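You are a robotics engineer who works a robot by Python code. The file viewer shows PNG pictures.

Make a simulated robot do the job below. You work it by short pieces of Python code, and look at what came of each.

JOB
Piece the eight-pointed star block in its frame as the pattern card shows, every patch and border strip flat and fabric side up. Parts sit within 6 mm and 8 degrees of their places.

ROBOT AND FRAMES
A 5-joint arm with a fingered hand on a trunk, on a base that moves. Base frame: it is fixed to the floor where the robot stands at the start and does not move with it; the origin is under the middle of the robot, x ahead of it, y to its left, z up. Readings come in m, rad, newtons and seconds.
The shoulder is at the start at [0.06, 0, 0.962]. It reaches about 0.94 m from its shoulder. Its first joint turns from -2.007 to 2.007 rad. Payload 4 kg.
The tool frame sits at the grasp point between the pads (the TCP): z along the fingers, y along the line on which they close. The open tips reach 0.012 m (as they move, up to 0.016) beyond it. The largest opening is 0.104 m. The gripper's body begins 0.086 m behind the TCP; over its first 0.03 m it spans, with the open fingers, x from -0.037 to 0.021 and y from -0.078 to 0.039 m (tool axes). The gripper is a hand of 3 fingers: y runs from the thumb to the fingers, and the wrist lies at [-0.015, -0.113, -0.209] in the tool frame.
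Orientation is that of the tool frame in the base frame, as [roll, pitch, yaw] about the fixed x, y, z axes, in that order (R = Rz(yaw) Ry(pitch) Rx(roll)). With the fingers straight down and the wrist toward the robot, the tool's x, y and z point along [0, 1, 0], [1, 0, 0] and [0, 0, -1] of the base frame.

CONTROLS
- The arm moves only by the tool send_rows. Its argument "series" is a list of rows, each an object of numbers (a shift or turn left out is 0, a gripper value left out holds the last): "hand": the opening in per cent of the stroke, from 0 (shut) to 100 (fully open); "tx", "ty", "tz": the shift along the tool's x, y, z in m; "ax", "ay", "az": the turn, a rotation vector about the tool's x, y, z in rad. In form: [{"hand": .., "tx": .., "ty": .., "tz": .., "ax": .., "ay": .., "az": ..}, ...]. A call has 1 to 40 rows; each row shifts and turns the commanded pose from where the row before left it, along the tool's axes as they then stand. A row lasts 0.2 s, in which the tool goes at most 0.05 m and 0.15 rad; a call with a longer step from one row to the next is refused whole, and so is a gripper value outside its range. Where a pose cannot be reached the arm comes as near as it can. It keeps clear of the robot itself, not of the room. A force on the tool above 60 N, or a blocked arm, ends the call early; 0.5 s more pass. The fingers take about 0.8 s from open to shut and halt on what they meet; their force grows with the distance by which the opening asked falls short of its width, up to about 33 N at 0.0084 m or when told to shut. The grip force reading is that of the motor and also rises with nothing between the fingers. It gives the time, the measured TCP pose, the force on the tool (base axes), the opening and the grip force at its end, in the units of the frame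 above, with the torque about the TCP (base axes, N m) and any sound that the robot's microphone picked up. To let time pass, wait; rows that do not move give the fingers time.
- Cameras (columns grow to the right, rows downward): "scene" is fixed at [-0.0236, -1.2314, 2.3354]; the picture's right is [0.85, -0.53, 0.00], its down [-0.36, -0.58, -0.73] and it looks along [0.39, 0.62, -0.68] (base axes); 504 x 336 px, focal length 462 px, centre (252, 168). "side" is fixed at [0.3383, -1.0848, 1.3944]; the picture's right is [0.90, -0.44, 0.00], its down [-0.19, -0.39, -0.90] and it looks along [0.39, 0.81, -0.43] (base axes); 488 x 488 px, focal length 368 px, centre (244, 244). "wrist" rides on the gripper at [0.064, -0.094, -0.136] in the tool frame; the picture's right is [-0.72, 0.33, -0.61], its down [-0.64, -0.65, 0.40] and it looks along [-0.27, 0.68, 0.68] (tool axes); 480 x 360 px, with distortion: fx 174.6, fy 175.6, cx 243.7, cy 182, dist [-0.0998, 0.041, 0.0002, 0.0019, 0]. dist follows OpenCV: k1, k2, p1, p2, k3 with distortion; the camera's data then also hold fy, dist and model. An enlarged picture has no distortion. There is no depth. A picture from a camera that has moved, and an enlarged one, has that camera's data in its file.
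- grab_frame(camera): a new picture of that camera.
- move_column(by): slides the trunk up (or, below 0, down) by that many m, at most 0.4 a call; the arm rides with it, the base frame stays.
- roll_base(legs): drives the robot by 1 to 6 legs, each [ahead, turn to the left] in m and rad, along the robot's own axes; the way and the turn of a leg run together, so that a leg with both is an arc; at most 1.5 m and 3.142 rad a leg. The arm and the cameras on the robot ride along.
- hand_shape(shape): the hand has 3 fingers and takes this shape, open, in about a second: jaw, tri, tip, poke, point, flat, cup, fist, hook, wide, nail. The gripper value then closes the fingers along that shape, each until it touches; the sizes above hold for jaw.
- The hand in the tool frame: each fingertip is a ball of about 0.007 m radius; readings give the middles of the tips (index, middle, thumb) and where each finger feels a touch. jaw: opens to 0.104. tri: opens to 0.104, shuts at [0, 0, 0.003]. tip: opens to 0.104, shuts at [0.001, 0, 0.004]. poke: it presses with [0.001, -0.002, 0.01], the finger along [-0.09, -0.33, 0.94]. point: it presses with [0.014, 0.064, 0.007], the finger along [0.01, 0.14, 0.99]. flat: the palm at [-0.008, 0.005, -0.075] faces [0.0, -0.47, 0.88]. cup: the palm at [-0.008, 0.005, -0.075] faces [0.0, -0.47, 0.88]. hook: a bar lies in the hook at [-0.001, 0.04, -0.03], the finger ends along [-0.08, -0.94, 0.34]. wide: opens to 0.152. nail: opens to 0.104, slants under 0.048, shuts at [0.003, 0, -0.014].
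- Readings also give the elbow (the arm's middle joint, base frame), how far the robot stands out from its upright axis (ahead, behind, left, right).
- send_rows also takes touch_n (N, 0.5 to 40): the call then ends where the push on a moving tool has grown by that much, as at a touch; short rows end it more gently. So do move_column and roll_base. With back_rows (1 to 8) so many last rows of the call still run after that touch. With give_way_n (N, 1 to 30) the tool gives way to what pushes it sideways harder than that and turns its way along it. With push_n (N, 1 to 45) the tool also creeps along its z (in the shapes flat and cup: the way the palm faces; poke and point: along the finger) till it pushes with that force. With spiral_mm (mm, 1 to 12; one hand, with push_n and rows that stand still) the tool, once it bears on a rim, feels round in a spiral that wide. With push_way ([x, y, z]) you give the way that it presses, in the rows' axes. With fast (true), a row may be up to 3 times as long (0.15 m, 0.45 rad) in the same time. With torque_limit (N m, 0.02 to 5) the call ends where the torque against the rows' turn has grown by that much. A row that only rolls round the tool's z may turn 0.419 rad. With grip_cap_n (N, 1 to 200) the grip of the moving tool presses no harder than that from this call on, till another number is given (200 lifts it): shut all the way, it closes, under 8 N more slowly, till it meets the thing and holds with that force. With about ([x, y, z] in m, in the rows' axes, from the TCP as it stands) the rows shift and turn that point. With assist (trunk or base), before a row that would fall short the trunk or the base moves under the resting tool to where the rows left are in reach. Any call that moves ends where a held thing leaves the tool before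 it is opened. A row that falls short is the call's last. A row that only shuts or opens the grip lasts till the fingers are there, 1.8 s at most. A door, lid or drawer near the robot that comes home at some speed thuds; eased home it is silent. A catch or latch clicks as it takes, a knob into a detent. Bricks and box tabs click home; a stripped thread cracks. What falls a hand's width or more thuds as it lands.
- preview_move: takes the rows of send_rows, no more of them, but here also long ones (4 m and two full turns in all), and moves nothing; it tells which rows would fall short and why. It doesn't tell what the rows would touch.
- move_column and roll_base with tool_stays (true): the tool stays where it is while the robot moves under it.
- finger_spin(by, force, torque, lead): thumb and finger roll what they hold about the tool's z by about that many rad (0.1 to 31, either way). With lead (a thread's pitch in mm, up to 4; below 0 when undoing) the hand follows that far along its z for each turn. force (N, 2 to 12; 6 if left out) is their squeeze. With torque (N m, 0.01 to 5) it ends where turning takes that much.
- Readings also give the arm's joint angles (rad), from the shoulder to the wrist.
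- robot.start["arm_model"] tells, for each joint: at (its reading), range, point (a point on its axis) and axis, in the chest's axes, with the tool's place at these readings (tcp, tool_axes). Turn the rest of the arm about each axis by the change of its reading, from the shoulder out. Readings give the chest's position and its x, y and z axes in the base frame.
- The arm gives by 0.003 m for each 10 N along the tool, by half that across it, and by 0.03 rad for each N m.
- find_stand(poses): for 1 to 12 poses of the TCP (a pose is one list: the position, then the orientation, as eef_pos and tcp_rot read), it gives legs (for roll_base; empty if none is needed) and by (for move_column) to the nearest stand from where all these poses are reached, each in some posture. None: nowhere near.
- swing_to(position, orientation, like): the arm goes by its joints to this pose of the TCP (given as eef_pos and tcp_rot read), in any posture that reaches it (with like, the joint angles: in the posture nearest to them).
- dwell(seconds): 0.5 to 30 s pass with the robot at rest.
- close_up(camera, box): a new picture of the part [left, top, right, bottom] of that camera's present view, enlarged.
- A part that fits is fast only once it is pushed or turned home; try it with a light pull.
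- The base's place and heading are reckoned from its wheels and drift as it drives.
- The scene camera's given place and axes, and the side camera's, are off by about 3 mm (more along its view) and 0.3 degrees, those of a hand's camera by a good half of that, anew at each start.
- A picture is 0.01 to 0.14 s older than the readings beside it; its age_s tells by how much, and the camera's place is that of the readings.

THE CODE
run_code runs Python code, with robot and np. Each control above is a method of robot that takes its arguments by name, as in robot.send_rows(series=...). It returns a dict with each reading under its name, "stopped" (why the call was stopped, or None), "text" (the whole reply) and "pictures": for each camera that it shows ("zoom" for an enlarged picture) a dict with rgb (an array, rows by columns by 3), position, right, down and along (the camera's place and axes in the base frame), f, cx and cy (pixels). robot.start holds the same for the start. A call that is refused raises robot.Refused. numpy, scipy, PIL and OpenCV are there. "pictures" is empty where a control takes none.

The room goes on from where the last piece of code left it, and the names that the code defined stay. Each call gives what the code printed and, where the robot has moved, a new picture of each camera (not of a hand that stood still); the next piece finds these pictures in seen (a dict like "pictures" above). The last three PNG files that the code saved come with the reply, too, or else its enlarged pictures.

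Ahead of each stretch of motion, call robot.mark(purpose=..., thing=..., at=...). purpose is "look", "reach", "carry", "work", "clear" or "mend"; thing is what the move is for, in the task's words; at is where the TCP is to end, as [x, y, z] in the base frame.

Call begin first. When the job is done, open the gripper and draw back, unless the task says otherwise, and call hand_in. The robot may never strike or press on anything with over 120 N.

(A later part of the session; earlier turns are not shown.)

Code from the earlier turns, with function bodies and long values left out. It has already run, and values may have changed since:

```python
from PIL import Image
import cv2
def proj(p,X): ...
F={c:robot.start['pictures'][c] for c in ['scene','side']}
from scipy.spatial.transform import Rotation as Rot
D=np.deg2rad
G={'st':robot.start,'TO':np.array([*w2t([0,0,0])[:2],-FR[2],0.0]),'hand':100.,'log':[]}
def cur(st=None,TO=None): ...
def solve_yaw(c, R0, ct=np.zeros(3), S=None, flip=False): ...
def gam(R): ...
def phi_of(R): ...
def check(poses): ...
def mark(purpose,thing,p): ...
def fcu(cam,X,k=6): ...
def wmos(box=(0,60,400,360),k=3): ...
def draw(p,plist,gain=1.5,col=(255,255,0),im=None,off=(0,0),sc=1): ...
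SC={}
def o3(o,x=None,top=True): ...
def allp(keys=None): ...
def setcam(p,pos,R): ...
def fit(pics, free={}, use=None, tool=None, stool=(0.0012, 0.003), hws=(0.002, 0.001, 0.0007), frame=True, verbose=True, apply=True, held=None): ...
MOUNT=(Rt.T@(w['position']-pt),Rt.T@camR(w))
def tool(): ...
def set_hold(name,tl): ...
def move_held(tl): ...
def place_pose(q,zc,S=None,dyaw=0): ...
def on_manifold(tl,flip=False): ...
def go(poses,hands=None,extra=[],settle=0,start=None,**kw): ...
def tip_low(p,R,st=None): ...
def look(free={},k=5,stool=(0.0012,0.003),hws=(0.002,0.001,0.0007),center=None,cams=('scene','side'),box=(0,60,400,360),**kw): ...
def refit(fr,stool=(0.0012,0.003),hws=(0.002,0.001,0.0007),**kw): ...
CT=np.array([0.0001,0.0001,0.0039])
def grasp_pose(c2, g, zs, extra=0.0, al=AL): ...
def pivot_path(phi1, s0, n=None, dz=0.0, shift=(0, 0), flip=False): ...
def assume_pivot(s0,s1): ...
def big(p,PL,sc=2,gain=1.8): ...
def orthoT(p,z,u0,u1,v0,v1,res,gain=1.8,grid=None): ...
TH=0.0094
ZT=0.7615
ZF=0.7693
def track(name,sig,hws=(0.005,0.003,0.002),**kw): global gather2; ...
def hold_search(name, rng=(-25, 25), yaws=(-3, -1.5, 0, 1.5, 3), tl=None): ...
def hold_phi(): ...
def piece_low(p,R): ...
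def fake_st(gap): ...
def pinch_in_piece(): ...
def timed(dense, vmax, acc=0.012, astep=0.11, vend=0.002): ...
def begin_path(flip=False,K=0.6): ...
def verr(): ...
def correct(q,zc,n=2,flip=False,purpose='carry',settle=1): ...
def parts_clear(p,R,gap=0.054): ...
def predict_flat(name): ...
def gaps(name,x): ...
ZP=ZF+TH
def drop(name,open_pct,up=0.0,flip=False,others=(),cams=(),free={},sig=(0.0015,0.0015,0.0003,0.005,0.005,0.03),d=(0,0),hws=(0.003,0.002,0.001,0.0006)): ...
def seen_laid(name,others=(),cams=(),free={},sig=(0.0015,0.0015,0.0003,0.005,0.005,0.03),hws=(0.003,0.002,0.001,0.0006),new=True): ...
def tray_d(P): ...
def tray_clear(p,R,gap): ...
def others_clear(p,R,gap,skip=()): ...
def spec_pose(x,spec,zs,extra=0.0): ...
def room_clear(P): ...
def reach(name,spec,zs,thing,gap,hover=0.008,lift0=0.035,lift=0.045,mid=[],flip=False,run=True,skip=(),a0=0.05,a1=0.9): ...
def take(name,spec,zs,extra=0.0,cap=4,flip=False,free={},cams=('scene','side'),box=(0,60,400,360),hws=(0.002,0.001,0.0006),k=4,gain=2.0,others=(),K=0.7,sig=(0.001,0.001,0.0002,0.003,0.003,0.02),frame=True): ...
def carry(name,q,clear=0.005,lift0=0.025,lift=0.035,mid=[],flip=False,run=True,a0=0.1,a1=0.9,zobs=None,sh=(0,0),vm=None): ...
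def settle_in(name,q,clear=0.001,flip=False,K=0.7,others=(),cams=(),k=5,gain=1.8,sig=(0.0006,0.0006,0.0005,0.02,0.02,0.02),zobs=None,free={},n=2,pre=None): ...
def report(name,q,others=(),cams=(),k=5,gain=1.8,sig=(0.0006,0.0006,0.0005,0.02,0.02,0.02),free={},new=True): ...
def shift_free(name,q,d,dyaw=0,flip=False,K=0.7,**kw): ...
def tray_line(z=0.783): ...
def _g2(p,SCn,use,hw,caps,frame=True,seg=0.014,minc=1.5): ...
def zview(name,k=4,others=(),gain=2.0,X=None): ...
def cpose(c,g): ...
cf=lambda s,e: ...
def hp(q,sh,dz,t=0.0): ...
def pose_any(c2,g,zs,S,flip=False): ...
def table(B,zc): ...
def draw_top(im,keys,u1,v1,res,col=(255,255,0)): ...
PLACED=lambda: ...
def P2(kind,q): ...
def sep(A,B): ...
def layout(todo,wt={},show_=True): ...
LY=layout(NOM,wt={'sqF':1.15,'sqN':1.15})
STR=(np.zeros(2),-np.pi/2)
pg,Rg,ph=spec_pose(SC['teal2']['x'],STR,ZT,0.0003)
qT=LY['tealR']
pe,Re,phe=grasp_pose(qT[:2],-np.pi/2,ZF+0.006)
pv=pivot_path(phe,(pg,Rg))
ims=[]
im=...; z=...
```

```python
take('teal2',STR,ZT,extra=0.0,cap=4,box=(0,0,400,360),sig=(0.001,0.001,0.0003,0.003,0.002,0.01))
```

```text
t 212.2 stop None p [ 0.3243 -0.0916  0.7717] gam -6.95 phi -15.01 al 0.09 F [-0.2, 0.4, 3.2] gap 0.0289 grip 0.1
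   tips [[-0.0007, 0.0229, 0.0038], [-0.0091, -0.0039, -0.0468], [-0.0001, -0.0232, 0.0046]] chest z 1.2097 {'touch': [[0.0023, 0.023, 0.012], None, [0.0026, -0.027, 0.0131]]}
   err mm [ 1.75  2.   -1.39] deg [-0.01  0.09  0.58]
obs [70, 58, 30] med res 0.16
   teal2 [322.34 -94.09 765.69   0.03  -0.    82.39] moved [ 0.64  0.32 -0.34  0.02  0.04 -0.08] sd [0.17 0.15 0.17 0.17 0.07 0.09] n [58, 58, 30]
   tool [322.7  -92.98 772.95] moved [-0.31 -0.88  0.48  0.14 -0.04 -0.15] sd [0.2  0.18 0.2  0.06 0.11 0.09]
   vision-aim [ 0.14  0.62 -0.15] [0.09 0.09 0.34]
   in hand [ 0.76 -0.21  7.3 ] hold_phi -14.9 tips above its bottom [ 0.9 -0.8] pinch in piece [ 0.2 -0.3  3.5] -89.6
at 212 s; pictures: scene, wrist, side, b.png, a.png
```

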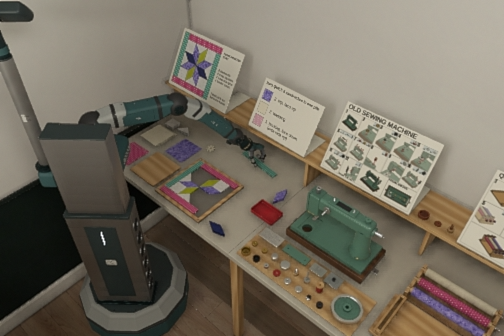

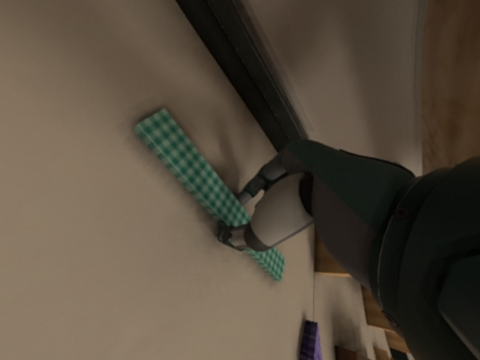

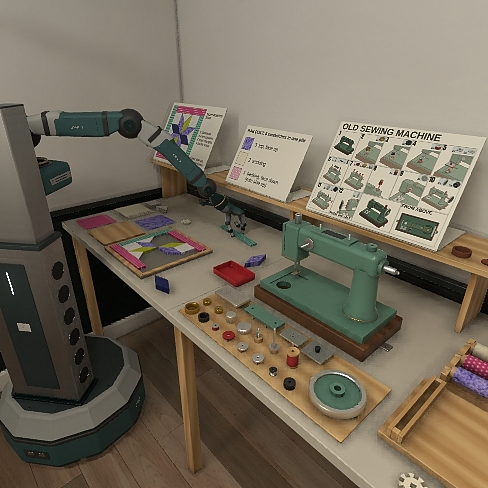

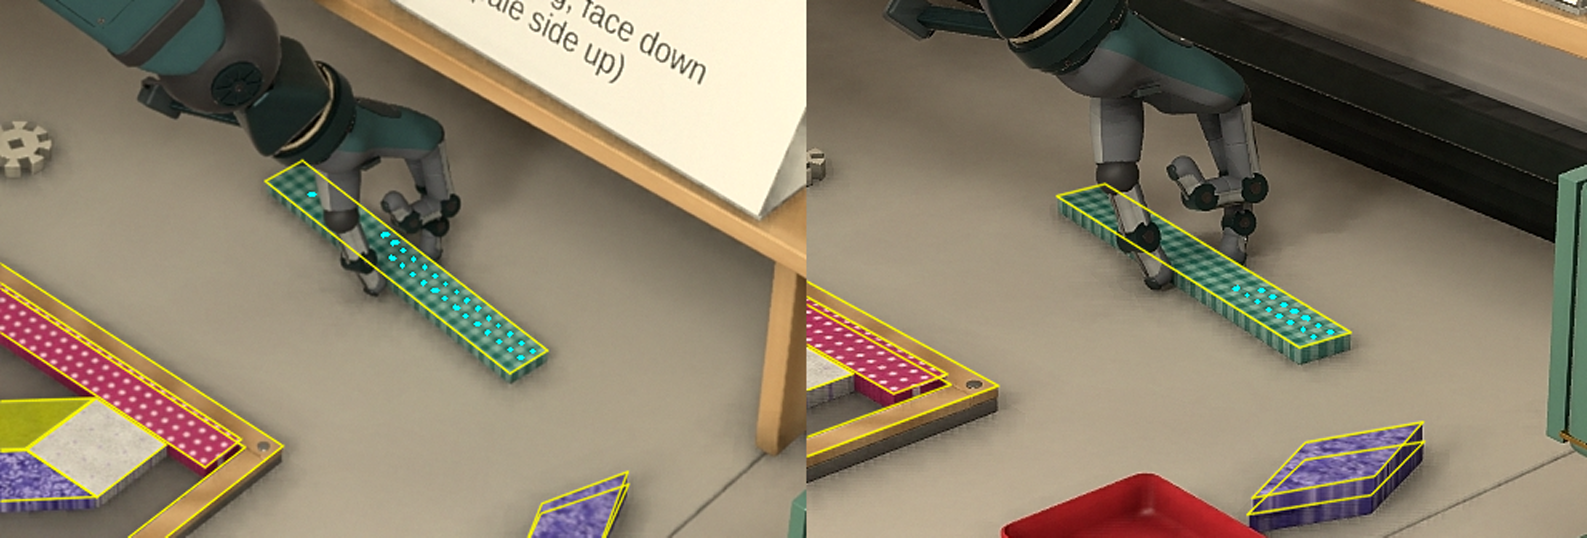

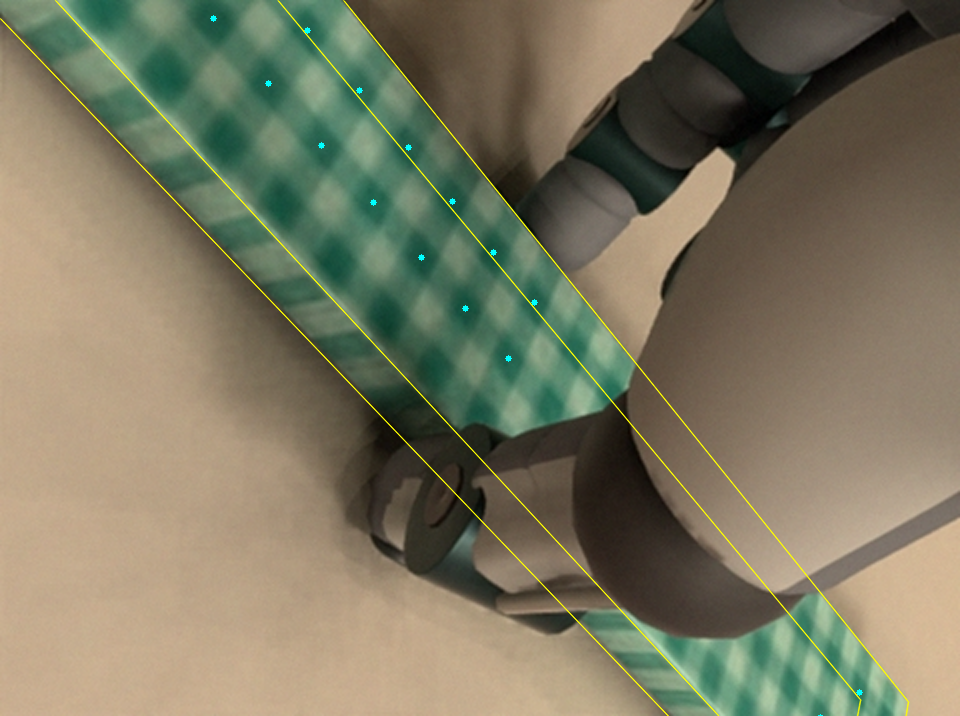

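```python
p,R=tool();s0=begin_path(K=1.0);p1,R1=on_manifold((p+[0,0,0.0007],R));mark('reach',G['thing'],p1);print((p1-s0[0])*1e3)
x0=SC['teal2']['x'].copy();G['held']=None
go([(p1,R1)],extra=[{'hand':0}],grip_cap_n=4)
look(free={'teal2':[0.001,0.001,0.0005,0.01,0.003,0.01]},center=x0[:3],box=(0,0,400,360),stool=(0.002,0.003));set_hold('teal2',tool());verr()
print(G['inhand'][0]*1e3,hold_phi(),np.array(tip_low(*tool()))-ZT)
```

```text
[0.0038 0.1884 1.6441]
t 213.0 stop None p [ 0.3245 -0.0914  0.7721] gam -7.16 phi -15.13 al 0.03 F [-0.5, 0.5, 1.8] gap 0.0224 grip 2.7
   tips [[0.001, 0.0198, 0.006], [-0.0096, -0.0041, -0.0518], [0.0005, -0.0213, 0.0036]] chest z 1.2097 {'touch': [[0.0011, 0.0173, 0.0062], None, [0.0003, -0.0165, 0.0037]]}
   err mm [ 1.77  1.55 -1.55] deg [-0.22 -0.04  0.37]
obs [70, 58, 28] med res 0.13
   teal2 [321.9  -93.6  765.75   0.26   0.05  82.34] moved [-0.44  0.49  0.06  0.23  0.05 -0.06] sd [0.23 0.19 0.24 0.44 0.09 0.1 ] n [58, 58, 28]
   tool [322.68 -92.87 773.19] moved [-1.78 -1.44  1.09  0.17 -0.05 -0.12] sd [0.26 0.21 0.28 0.09 0.15 0.1 ]
   vision-aim [-0.02  0.11 -0.45] [-0.05 -0.09  0.25]
[ 1.1269 -0.6866  7.4018] -14.899427552366719 [-0.0014  0.0002]
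at 213 s; pictures: scene, wrist, side, a.png, b.png
```

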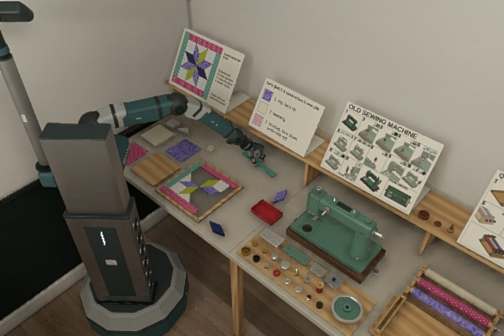

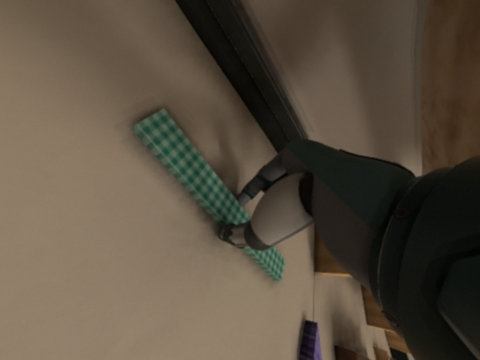

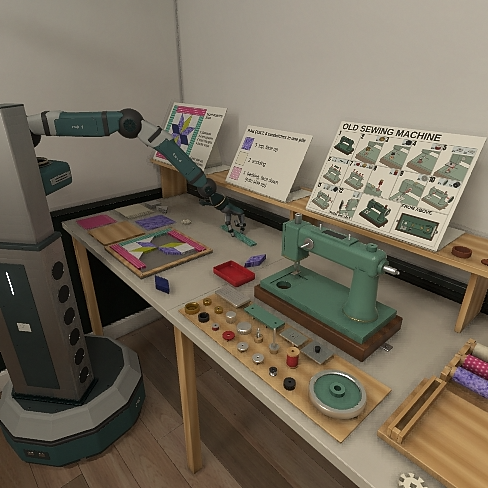

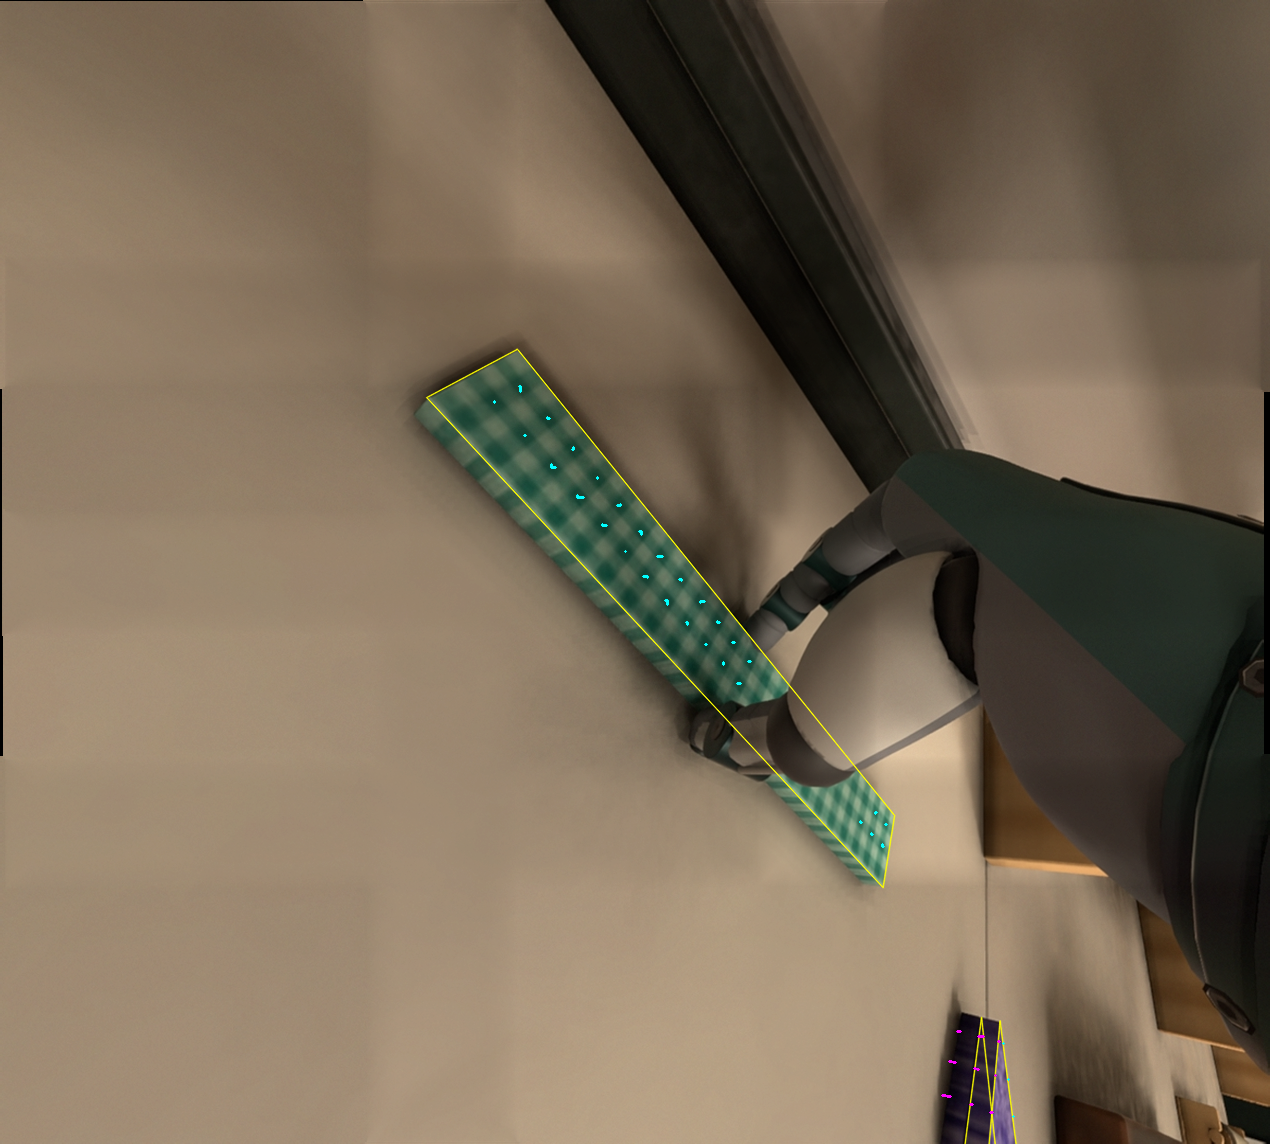

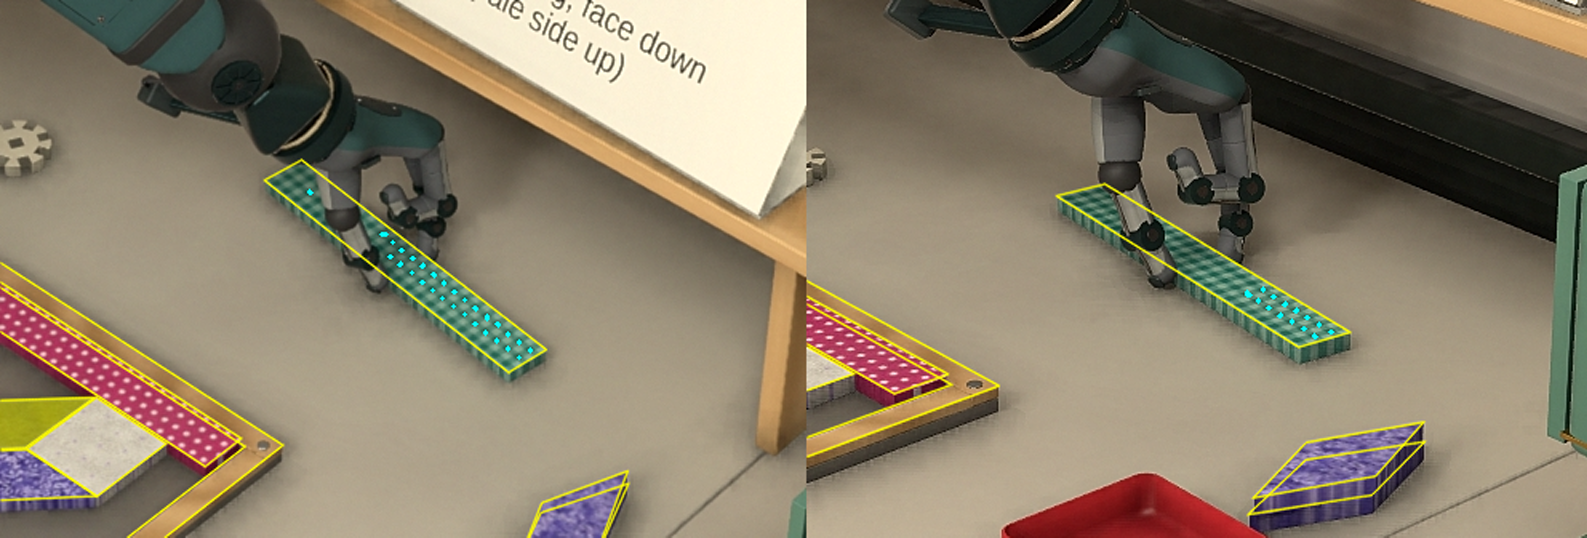

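```python
print([(s['finger_gap'],s['gripper_force'],s['fingertips'][0],s['fingertips'][2]) for s in G['log'] if s['gripper_force']>2 and s['finger_gap']<0.027][:12:3])
s0=begin_path(K=0.8);p0,R0=s0;c=p0+R0@CT;ph0=phi_of(R0);ph1=D(35.5)
dn=[s0]+[solve_yaw(c+np.array([-0.012*f,0,0.0014*min(1,f*8)+0.0019*f]),R0@Rot.from_rotvec([0,(ph1-ph0)*f,0]).as_matrix(),CT) for f in np.linspace(0,1,61)[1:]]
poses=timed(dn,0.03,astep=0.10);assert check(poses);print(np.min([parts_clear(*x,0.025) for x in poses],0))
mark('carry','teal border strip',poses[-1][0]);x0=SC['teal2']['x'].copy();tl0=tool()
go(poses,settle=1);print(G['st']['wrist_torque'])
SC['teal2']['x']=x0;assume_pivot(tl0,cur());SC['teal2']['x'][2]=ZT+TH/2+0.002;SC['teal2']['x'][4]=-0.017
G['pics']=[wmos((0,0,400,360))]+[fcu(cm,SC['teal2']['x'][:3],5) for cm in F]
tl=cur();w=setcam(G['pics'][0],tl[0]+tl[1]@MOUNT[0],tl[1]@MOUNT[1])
Image.fromarray(draw(w,allp())).save('a.png')
Image.fromarray(np.hstack([big(G['pics'][i],allp(),2)[-672:] for i in(1,2)])).save('b.png')
```

```text
[(0.0254, 4.8, [0.0009, 0.0198, 0.0036], [-0.0003, -0.0212, 0.0034]), (0.0269, 3.8, [-0.0003, 0.0209, 0.0042], [-0.0003, -0.0215, 0.003])]
n 19 bad [] q_end [ 1.2368  1.3791  1.2993 -0.3995  0.8701] wrist dist 0.598 0.642
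[0.0818 0.0868 0.0157 0.0313 0.0327 0.0367]
t 217.1 stop None p [ 0.3103 -0.0934  0.7754] gam -67.29 phi 35.24 al -0.21 F [-0.8, 0.4, 0.6] gap 0.0213 grip 2.7
   tips [[-0.0001, 0.0189, 0.0036], [-0.0087, -0.0041, -0.053], [-0.0002, -0.0195, 0.0026]] chest z 1.2097 {'touch': [[-0.0001, 0.0148, 0.0042], None, [-0.0006, -0.0157, 0.0027]]}
   err mm [ 1.79  1.31 -0.07] deg [-0.32  0.15  0.43]
[0.02, -0.02, 0.0]
at 217 s; pictures: scene, wrist, side, a.png, b.png
```

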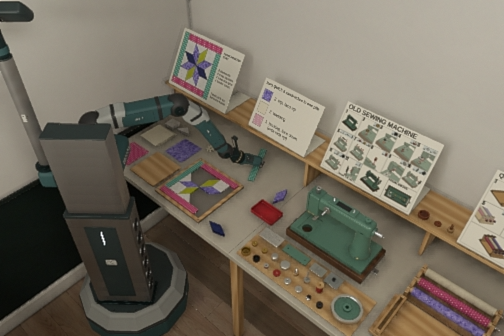

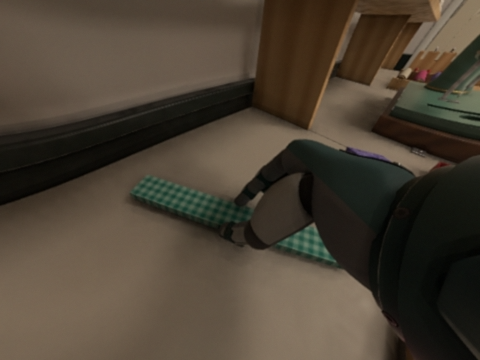

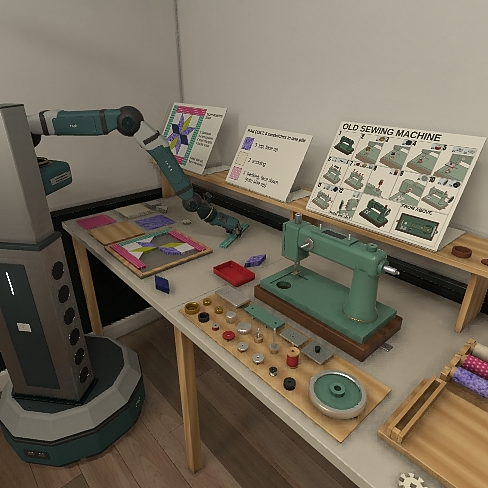

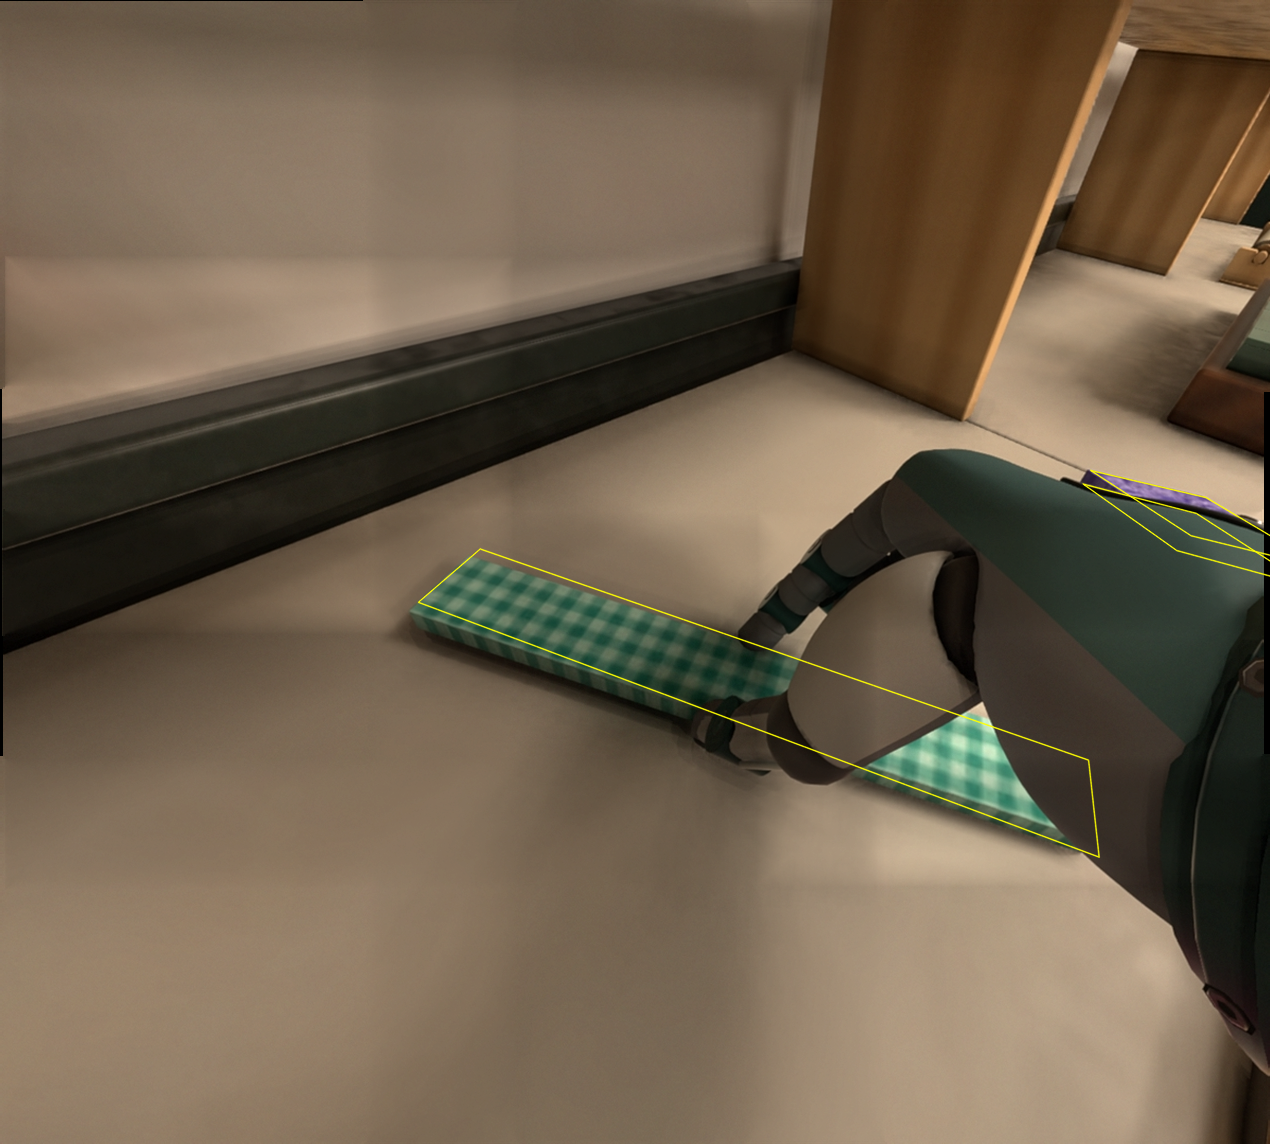

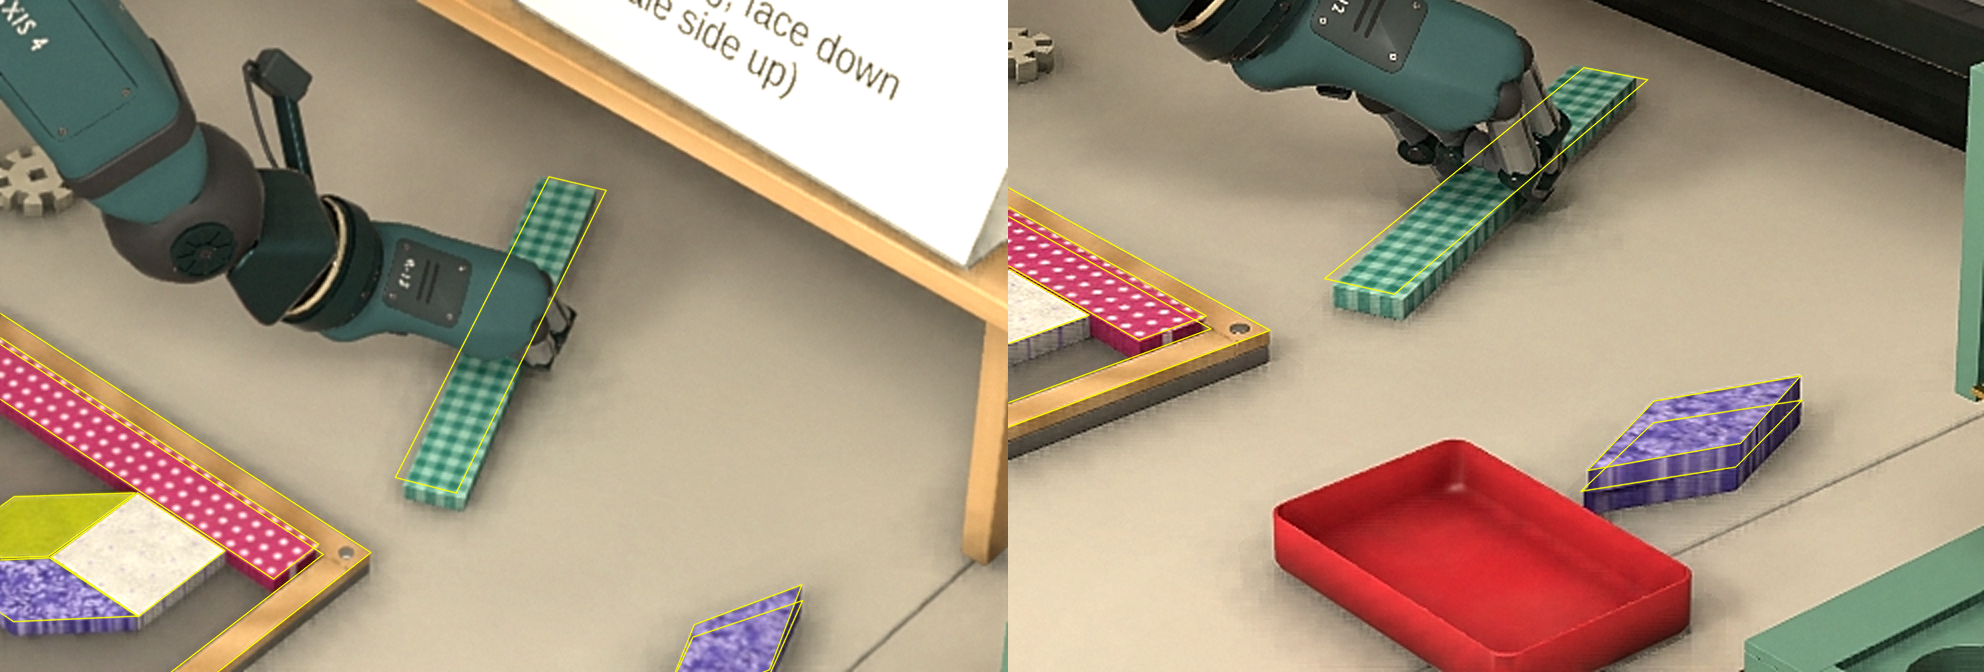

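```python
SC['teal2']['x'][5]+=D(2.2);SC['teal2']['x'][2]=ZT+TH/2+0.0005;SC['teal2']['x'][4]=0;SC['teal2']['x'][:2]+=[-0.0017,-0.001]
track('teal2',[0.003,0.003,0.002,0.01,0.03,0.04])
tl=refit({'teal2':[0.002,0.002,0.002,0.02,0.03,0.02]},stool=(0.002,0.003));verr()
print(G['inhand'][0]*1e3,hold_phi(),np.array(tip_low(*tool()))-ZT,o3(SC['teal2'],top=False)[:,2]-ZT,pinch_in_piece())
zview('teal2',k=5)
```

```text
obs [48, 60, 40] med res 0.12
   teal2 [309.96 -92.8  768.88   0.38  -1.47  24.65] moved [-0.02  0.04  0.43 -0.13  0.07 -0.05] sd [0.24 0.24 0.25 0.61 0.08 0.06] n [48, 60, 40]
   tool [308.57 -95.15 775.52] moved [-1.72 -1.73  0.12  0.02 -0.05 -0.02] sd [0.3  0.28 0.38 0.16 0.14 0.11]
   vision-aim [ 0.07 -0.41  0.04] [-0.3   0.1   0.41]
[-2.0366 -1.6605  6.6827] 33.84177910312125 [0.0041 0.0038] [ 0.0058 -0.0002 -0.0004  0.0056] (array([ 0.0002, -0.0017,  0.0035]), array([-0.034 , -0.9994,  0.0112]))
at 217 s; pictures: b.png, a.png
```

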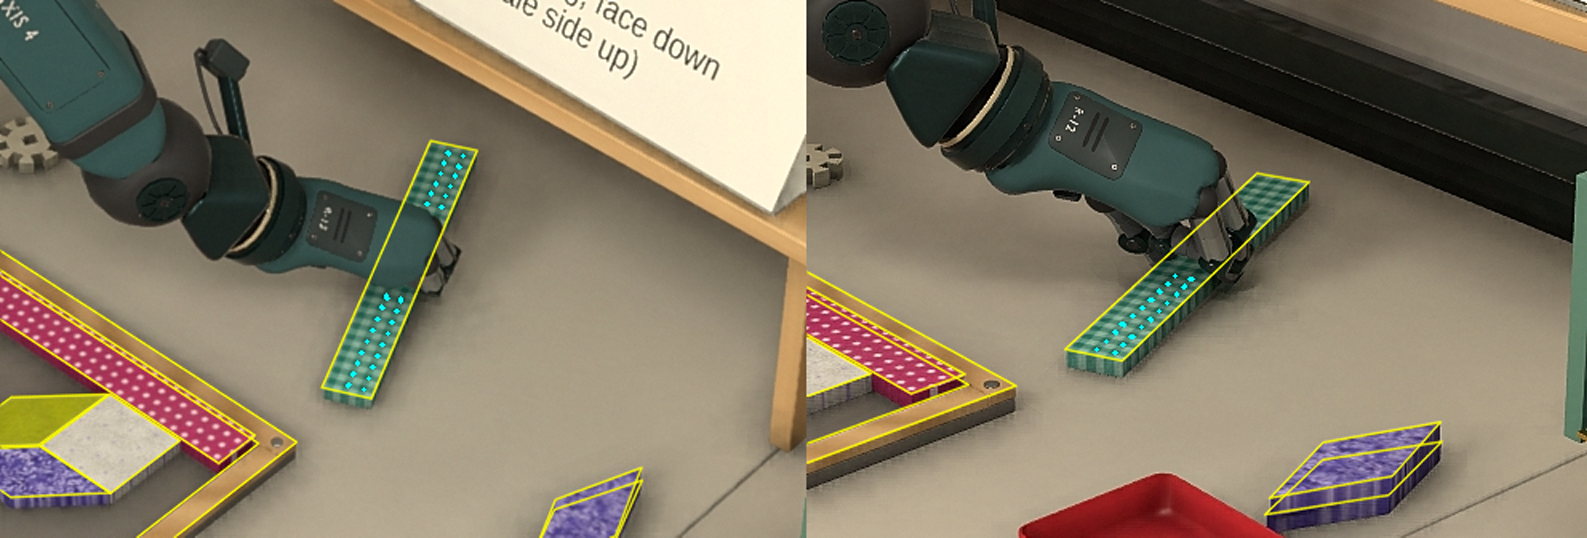

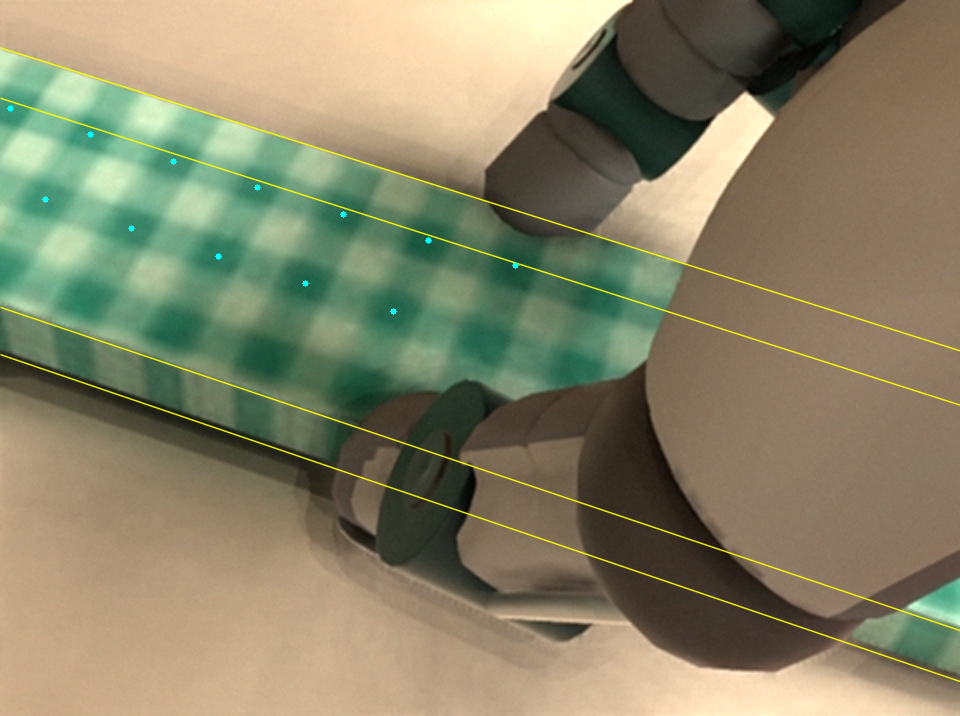

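```python
qT=LY['tealR'].copy()
poses=carry('teal2',qT,clear=0.014,lift0=0.04,lift=0.02,run=False)
for x in poses: print(np.round(x[0],3),np.round(piece_low(*x)[:,2].min(),4),np.round(piece_low(*x)[[1,2],:2].mean(0),3),parts_clear(*x,0.022)[3:])
```

```text
n 13 bad [] q_end [ 1.6479  1.1524  2.2205 -1.1202  0.8892] wrist dist 0.374 0.593
tilt 3.2 clear [0.095  0.085  0.0781 0.1077 0.0506 0.0546] tray 0.1215 piece (np.float64(0.006444144192605972), 'pink2') room 0.141 low [0.7983 0.7851 0.7852 0.7983]
[ 0.307 -0.095  0.784] 0.7697 [ 0.202 -0.141] [0.1081 0.0505 0.0545]
[ 0.294 -0.096  0.799] 0.7847 [ 0.188 -0.14 ] [0.1204 0.0599 0.0639]
[ 0.263 -0.098  0.809] 0.794 [ 0.156 -0.14 ] [0.1499 0.0884 0.0924]
[ 0.225 -0.101  0.814] 0.7983 [ 0.118 -0.139] [0.1855 0.123  0.127 ]
[ 0.188 -0.104  0.816] 0.8007 [ 0.079 -0.137] [0.2209 0.1575 0.1615]
[ 0.15  -0.107  0.818] 0.802 [ 0.04  -0.135] [0.2558 0.1916 0.1956]
[ 0.113 -0.11   0.819] 0.8026 [ 0.001 -0.132] [0.29   0.2251 0.2291]
[ 0.075 -0.112  0.82 ] 0.8023 [-0.038 -0.129] [0.3232 0.258  0.262 ]
[ 0.041 -0.115  0.819] 0.8011 [-0.072 -0.125] [0.3522 0.2869 0.2909]
[ 0.015 -0.117  0.817] 0.7989 [-0.099 -0.122] [0.3559 0.3092 0.3132]
[-0.005 -0.118  0.813] 0.7953 [-0.118 -0.12 ] [0.3575 0.325  0.329 ]
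[-0.016 -0.119  0.808] 0.79 [-0.13  -0.118] [0.3572 0.3341 0.3377]
[-0.018 -0.119  0.803] 0.7851 [-0.132 -0.118] [0.3557 0.336  0.3363]
at 217 s; pictures: none, as the robot has not moved
```

```python
poses=carry('teal2',qT,clear=0.017,lift0=0.045,lift=0.02)
G['pics']=[wmos((0,0,400,360))]+[fcu(cm,SC['teal2']['x'][:3],5) for cm in F]
xs,tl=fit(G['pics'],free={},use=[k for k in PLACED() if k!='teal2'],stool=(0.003,0.004),hws=(0.004,0.002,0.001,0.0007));G['tool']=tl;move_held(tl)
hold_search('teal2',rng=(-8,8),yaws=(-3,-2,-1,0,1,2,3))
track('teal2',[0.002,0.002,0.002,0.01,0.02,0.02],tool=tl,stool=(0.0003,0.001))
refit({'teal2':[0.002,0.002,0.002,0.02,0.02,0.02]},stool=(0.0003,0.001),tool=tl);verr()
print(G['inhand'][0]*1e3,hold_phi(),np.array(tip_low(*tool())),o3(SC['teal2'],top=False),pinch_in_piece())
```

```text
n 13 bad [] q_end [ 1.6479  1.1428  2.2273 -1.1173  0.8892] wrist dist 0.372 0.593
tilt 3.2 clear [0.0928 0.0822 0.0758 0.1076 0.0503 0.0543] tray 0.1232 piece (np.float64(0.009444144192605974), 'pink2') room 0.137 low [0.8013 0.7881 0.7882 0.8013]
t 220.1 stop None p [-0.018  -0.1196  0.8077] gam -91.86 phi 37.02 al -0.94 F [0.5, 0.1, -0.9] gap 0.0206 grip 2.4
   tips [[-0.0004, 0.0193, 0.0049], [-0.0094, -0.0044, -0.0539], [-0.0009, -0.0198, 0.0033]] chest z 1.2097 {'touch': [[-0.0006, 0.014, 0.0035], None, [-0.0008, -0.0168, 0.0033]]}
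   err mm [ 0.36 -0.24  1.69] deg [-0.3   0.06  0.12]
obs [105, 0, 0] med res 0.46
   tool [ -18.17 -122.02  807.44] moved [-0.16 -2.4  -0.26 -0.15 -0.24  0.17] sd [0.1  0.1  0.19 0.13 0.07 0.03]
hold search (np.float32(2.4655418), np.float64(1.0), 0)
obs [182, 70, 70] med res 0.20
   teal2 [ -15.54 -120.28  799.73   -1.28   -4.6     0.87] moved [-0.22  0.38  0.21 -0.25 -0.19 -0.03] sd [0.06 0.09 0.08 0.54 0.05 0.06] n [48, 70, 70]
   tool [ -18.09 -122.11  807.29] moved [ 0.08 -0.09 -0.15  0.12  0.06 -0.01] sd [0.07 0.06 0.1  0.03 0.04 0.03]
   vision-aim [ 0.27 -2.72  1.28] [-0.33 -0.13  0.29]
[-2.5614 -2.0321  7.5099] 32.55259241583117 [0.7965 0.7959] [[ 0.1009 -0.1029  0.8041]
 [-0.1316 -0.1066  0.7853]
 [-0.1312 -0.1379  0.786 ]
 [ 0.1013 -0.1342  0.8048]] (array([ 0.0002, -0.0022,  0.0045]), array([-0.0442, -0.999 , -0.002 ]))
at 220 s; pictures: scene, wrist, side, a.png, b.png
```

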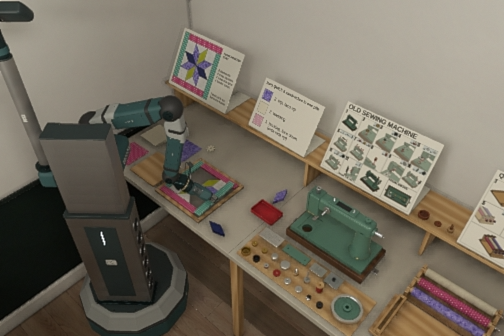

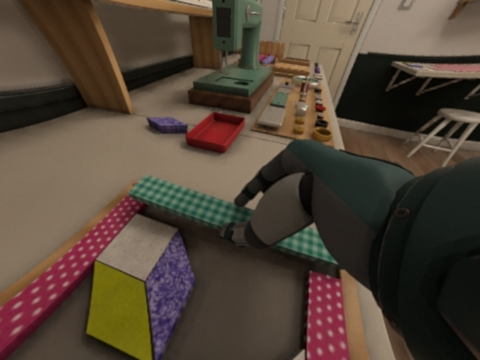

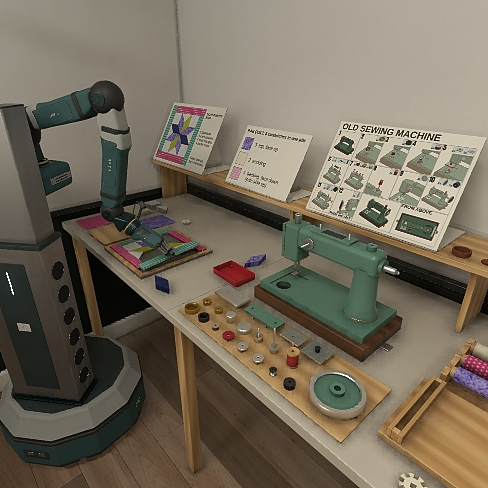

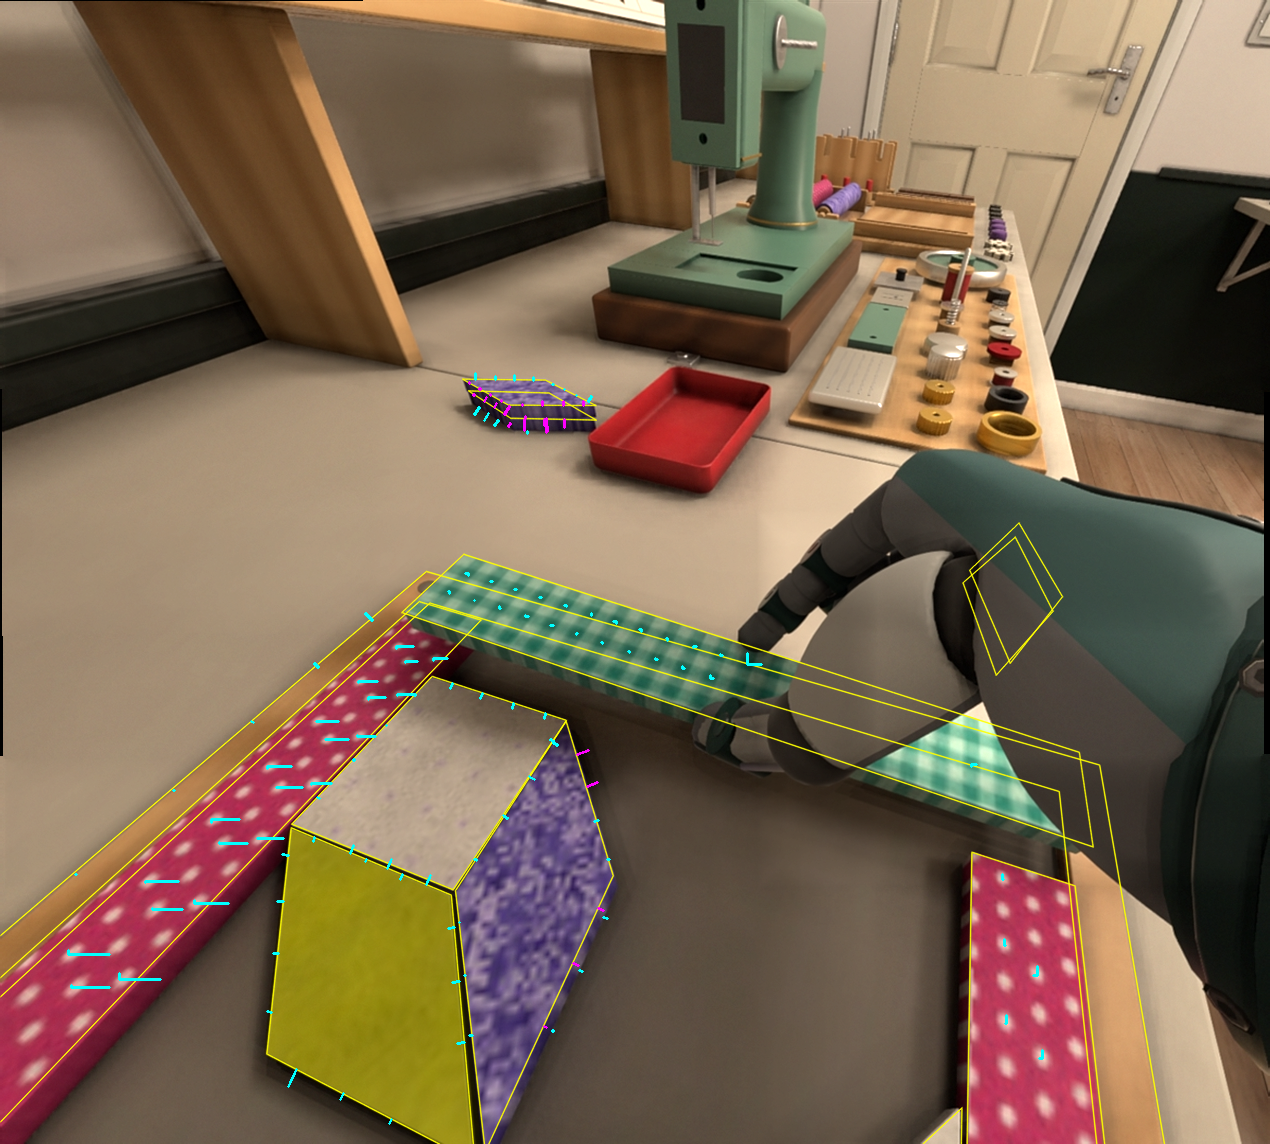

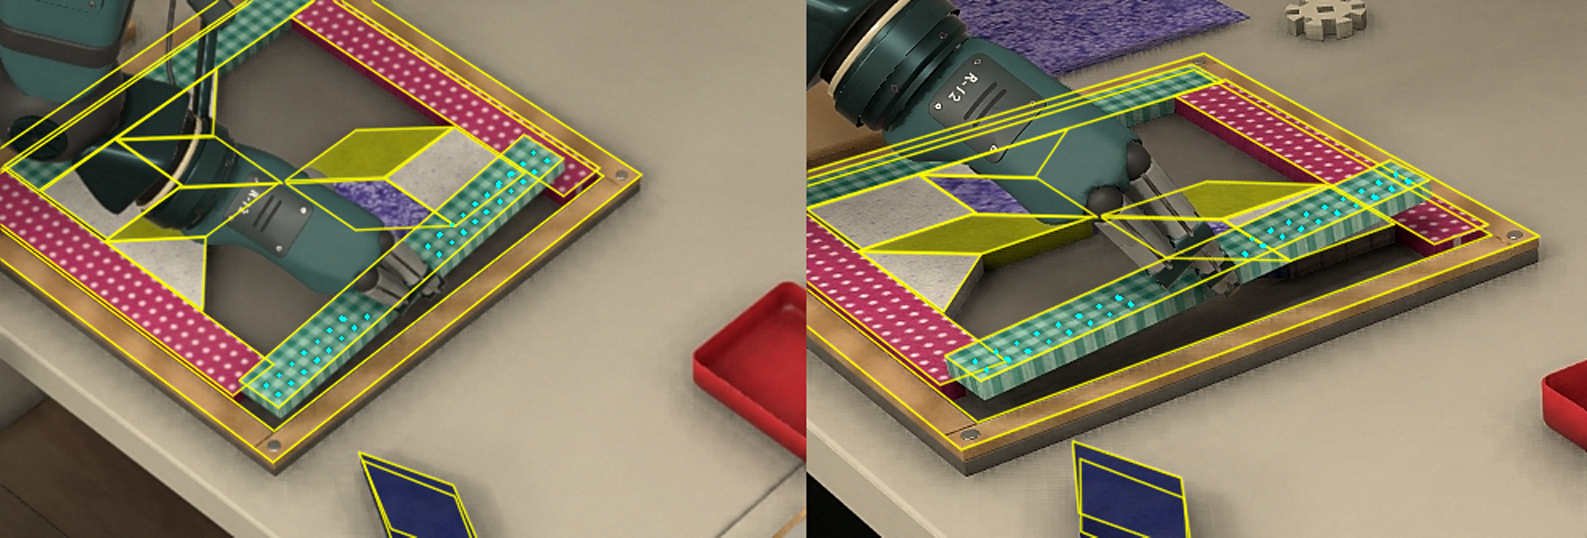

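```python
refit({'teal2':[0.001,0.001,0.001,0.02,0.01,0.01],'pink1':[0.001,0.001,0,0,0,0.005],'pink2':[0.0005,0.0005,0,0,0,0.003]},stool=(0.001,0.002),tool=tool());verr()
qT=np.array([-0.0163,-0.1176,0]);print(gaps('teal2',np.r_[qT[:2],ZF+TH/2,0,0,0]))
p1,R1,dl=place_pose(qT,ZP);zc=ZP+(ZP+0.0012-piece_low(p1,R1)[:,2].min());print(zc)
correct(qT,zc,n=2)
report('teal2',qT,cams=('scene','side'),sig=(0.001,0.001,0.001,0.02,0.015,0.01),k=3);print(np.round(o3(SC['teal2'],top=False),4),pinch_in_piece())
```

```text
obs [181, 194, 138] med res 0.13
   teal2 [ -15.63 -120.42  799.83   -1.31   -4.61    0.84] moved [-0.1  -0.14  0.1  -0.04 -0.01 -0.02] sd [0.06 0.09 0.08 0.54 0.05 0.06] n [48, 70, 70]
   pink1 [118.1  -14.6  774.     0.     0.    90.03] moved [-0.78 -0.65  0.    0.    0.   -0.  ] sd [0.07 0.06 0.   0.   0.   0.06] n [42, 60, 28]
   pink2 [-118.22   15.72  774.      0.      0.     90.02] moved [ 0.   -0.25  0.    0.    0.   -0.04] sd [0.08 0.08 0.   0.   0.   0.07] n [10, 64, 40]
   tool [ -18.13 -122.27  807.35] moved [-0.04 -0.17  0.05  0.07  0.06 -0.08] sd [0.07 0.06 0.13 0.03 0.05 0.03]
   vision-aim [ 0.23 -2.89  1.34] [-0.25 -0.07  0.21]
{'pink1': 2.13, 'pink2': 1.02, 'sqA1': 1.52, 'purB2': 1.89}
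0.794205487025501
move [-0.61  1.56 -5.13] tilt 4.7
t 220.8 stop None p [-0.0172 -0.1182  0.8014] gam -92.16 phi 37.07 al 0.26 F [0.0, -1.0, -0.4] gap 0.0206 grip 3.3
   tips [[-0.0004, 0.0193, 0.0049], [-0.0094, -0.0044, -0.0539], [-0.0009, -0.0198, 0.0033]] chest z 1.2097 {'touch': [[0.0001, 0.0134, 0.0047], None, [-0.0009, -0.0171, 0.0025]]}
   err mm [ 1.66  1.36 -0.28] deg [0.05 0.12 0.42]
obs [187, 68, 70] med res 0.16
   teal2 [ -14.77 -117.95  794.83   -0.17   -4.78    0.4 ] moved [-0.   -0.01 -0.   -0.02 -0.03 -0.01] sd [0.06 0.09 0.08 0.55 0.05 0.06] n [48, 68, 70]
   tool [ -17.31 -119.92  802.29] moved [-0.01  0.   -0.02  0.   -0.01 -0.  ] sd [0.06 0.05 0.1  0.03 0.03 0.02]
   reading-vision [ 0.13  1.73 -0.89] in hand [-2.56 -2.03  7.44] change [ 0.01  0.01 -0.  ] [-0.02  0.02 -0.  ] hold_phi 32.5 
   tips low [0.7911 0.7913] piece low [0.7998 0.7804 0.7805 0.7999]
   vision-aim [ 1.52 -0.36  0.61] [ 0.07 -0.06  0.41]
   would lie at [ -13.98 -117.97    0.4 ] target [ -16.3 -117.6    0. ] {'pink1': -0.28, 'pink2': 2.02, 'sqA1': 1.09, 'purB2': 1.87}
[[ 0.1018 -0.1015  0.7998]
 [-0.1307 -0.1031  0.7804]
 [-0.1305 -0.1344  0.7805]
 [ 0.102  -0.1328  0.7999]] (array([ 0.0002, -0.0022,  0.0044]), array([-0.0451, -0.999 , -0.0041]))
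at 221 s; pictures: scene, wrist, side, b.png, a.png
```

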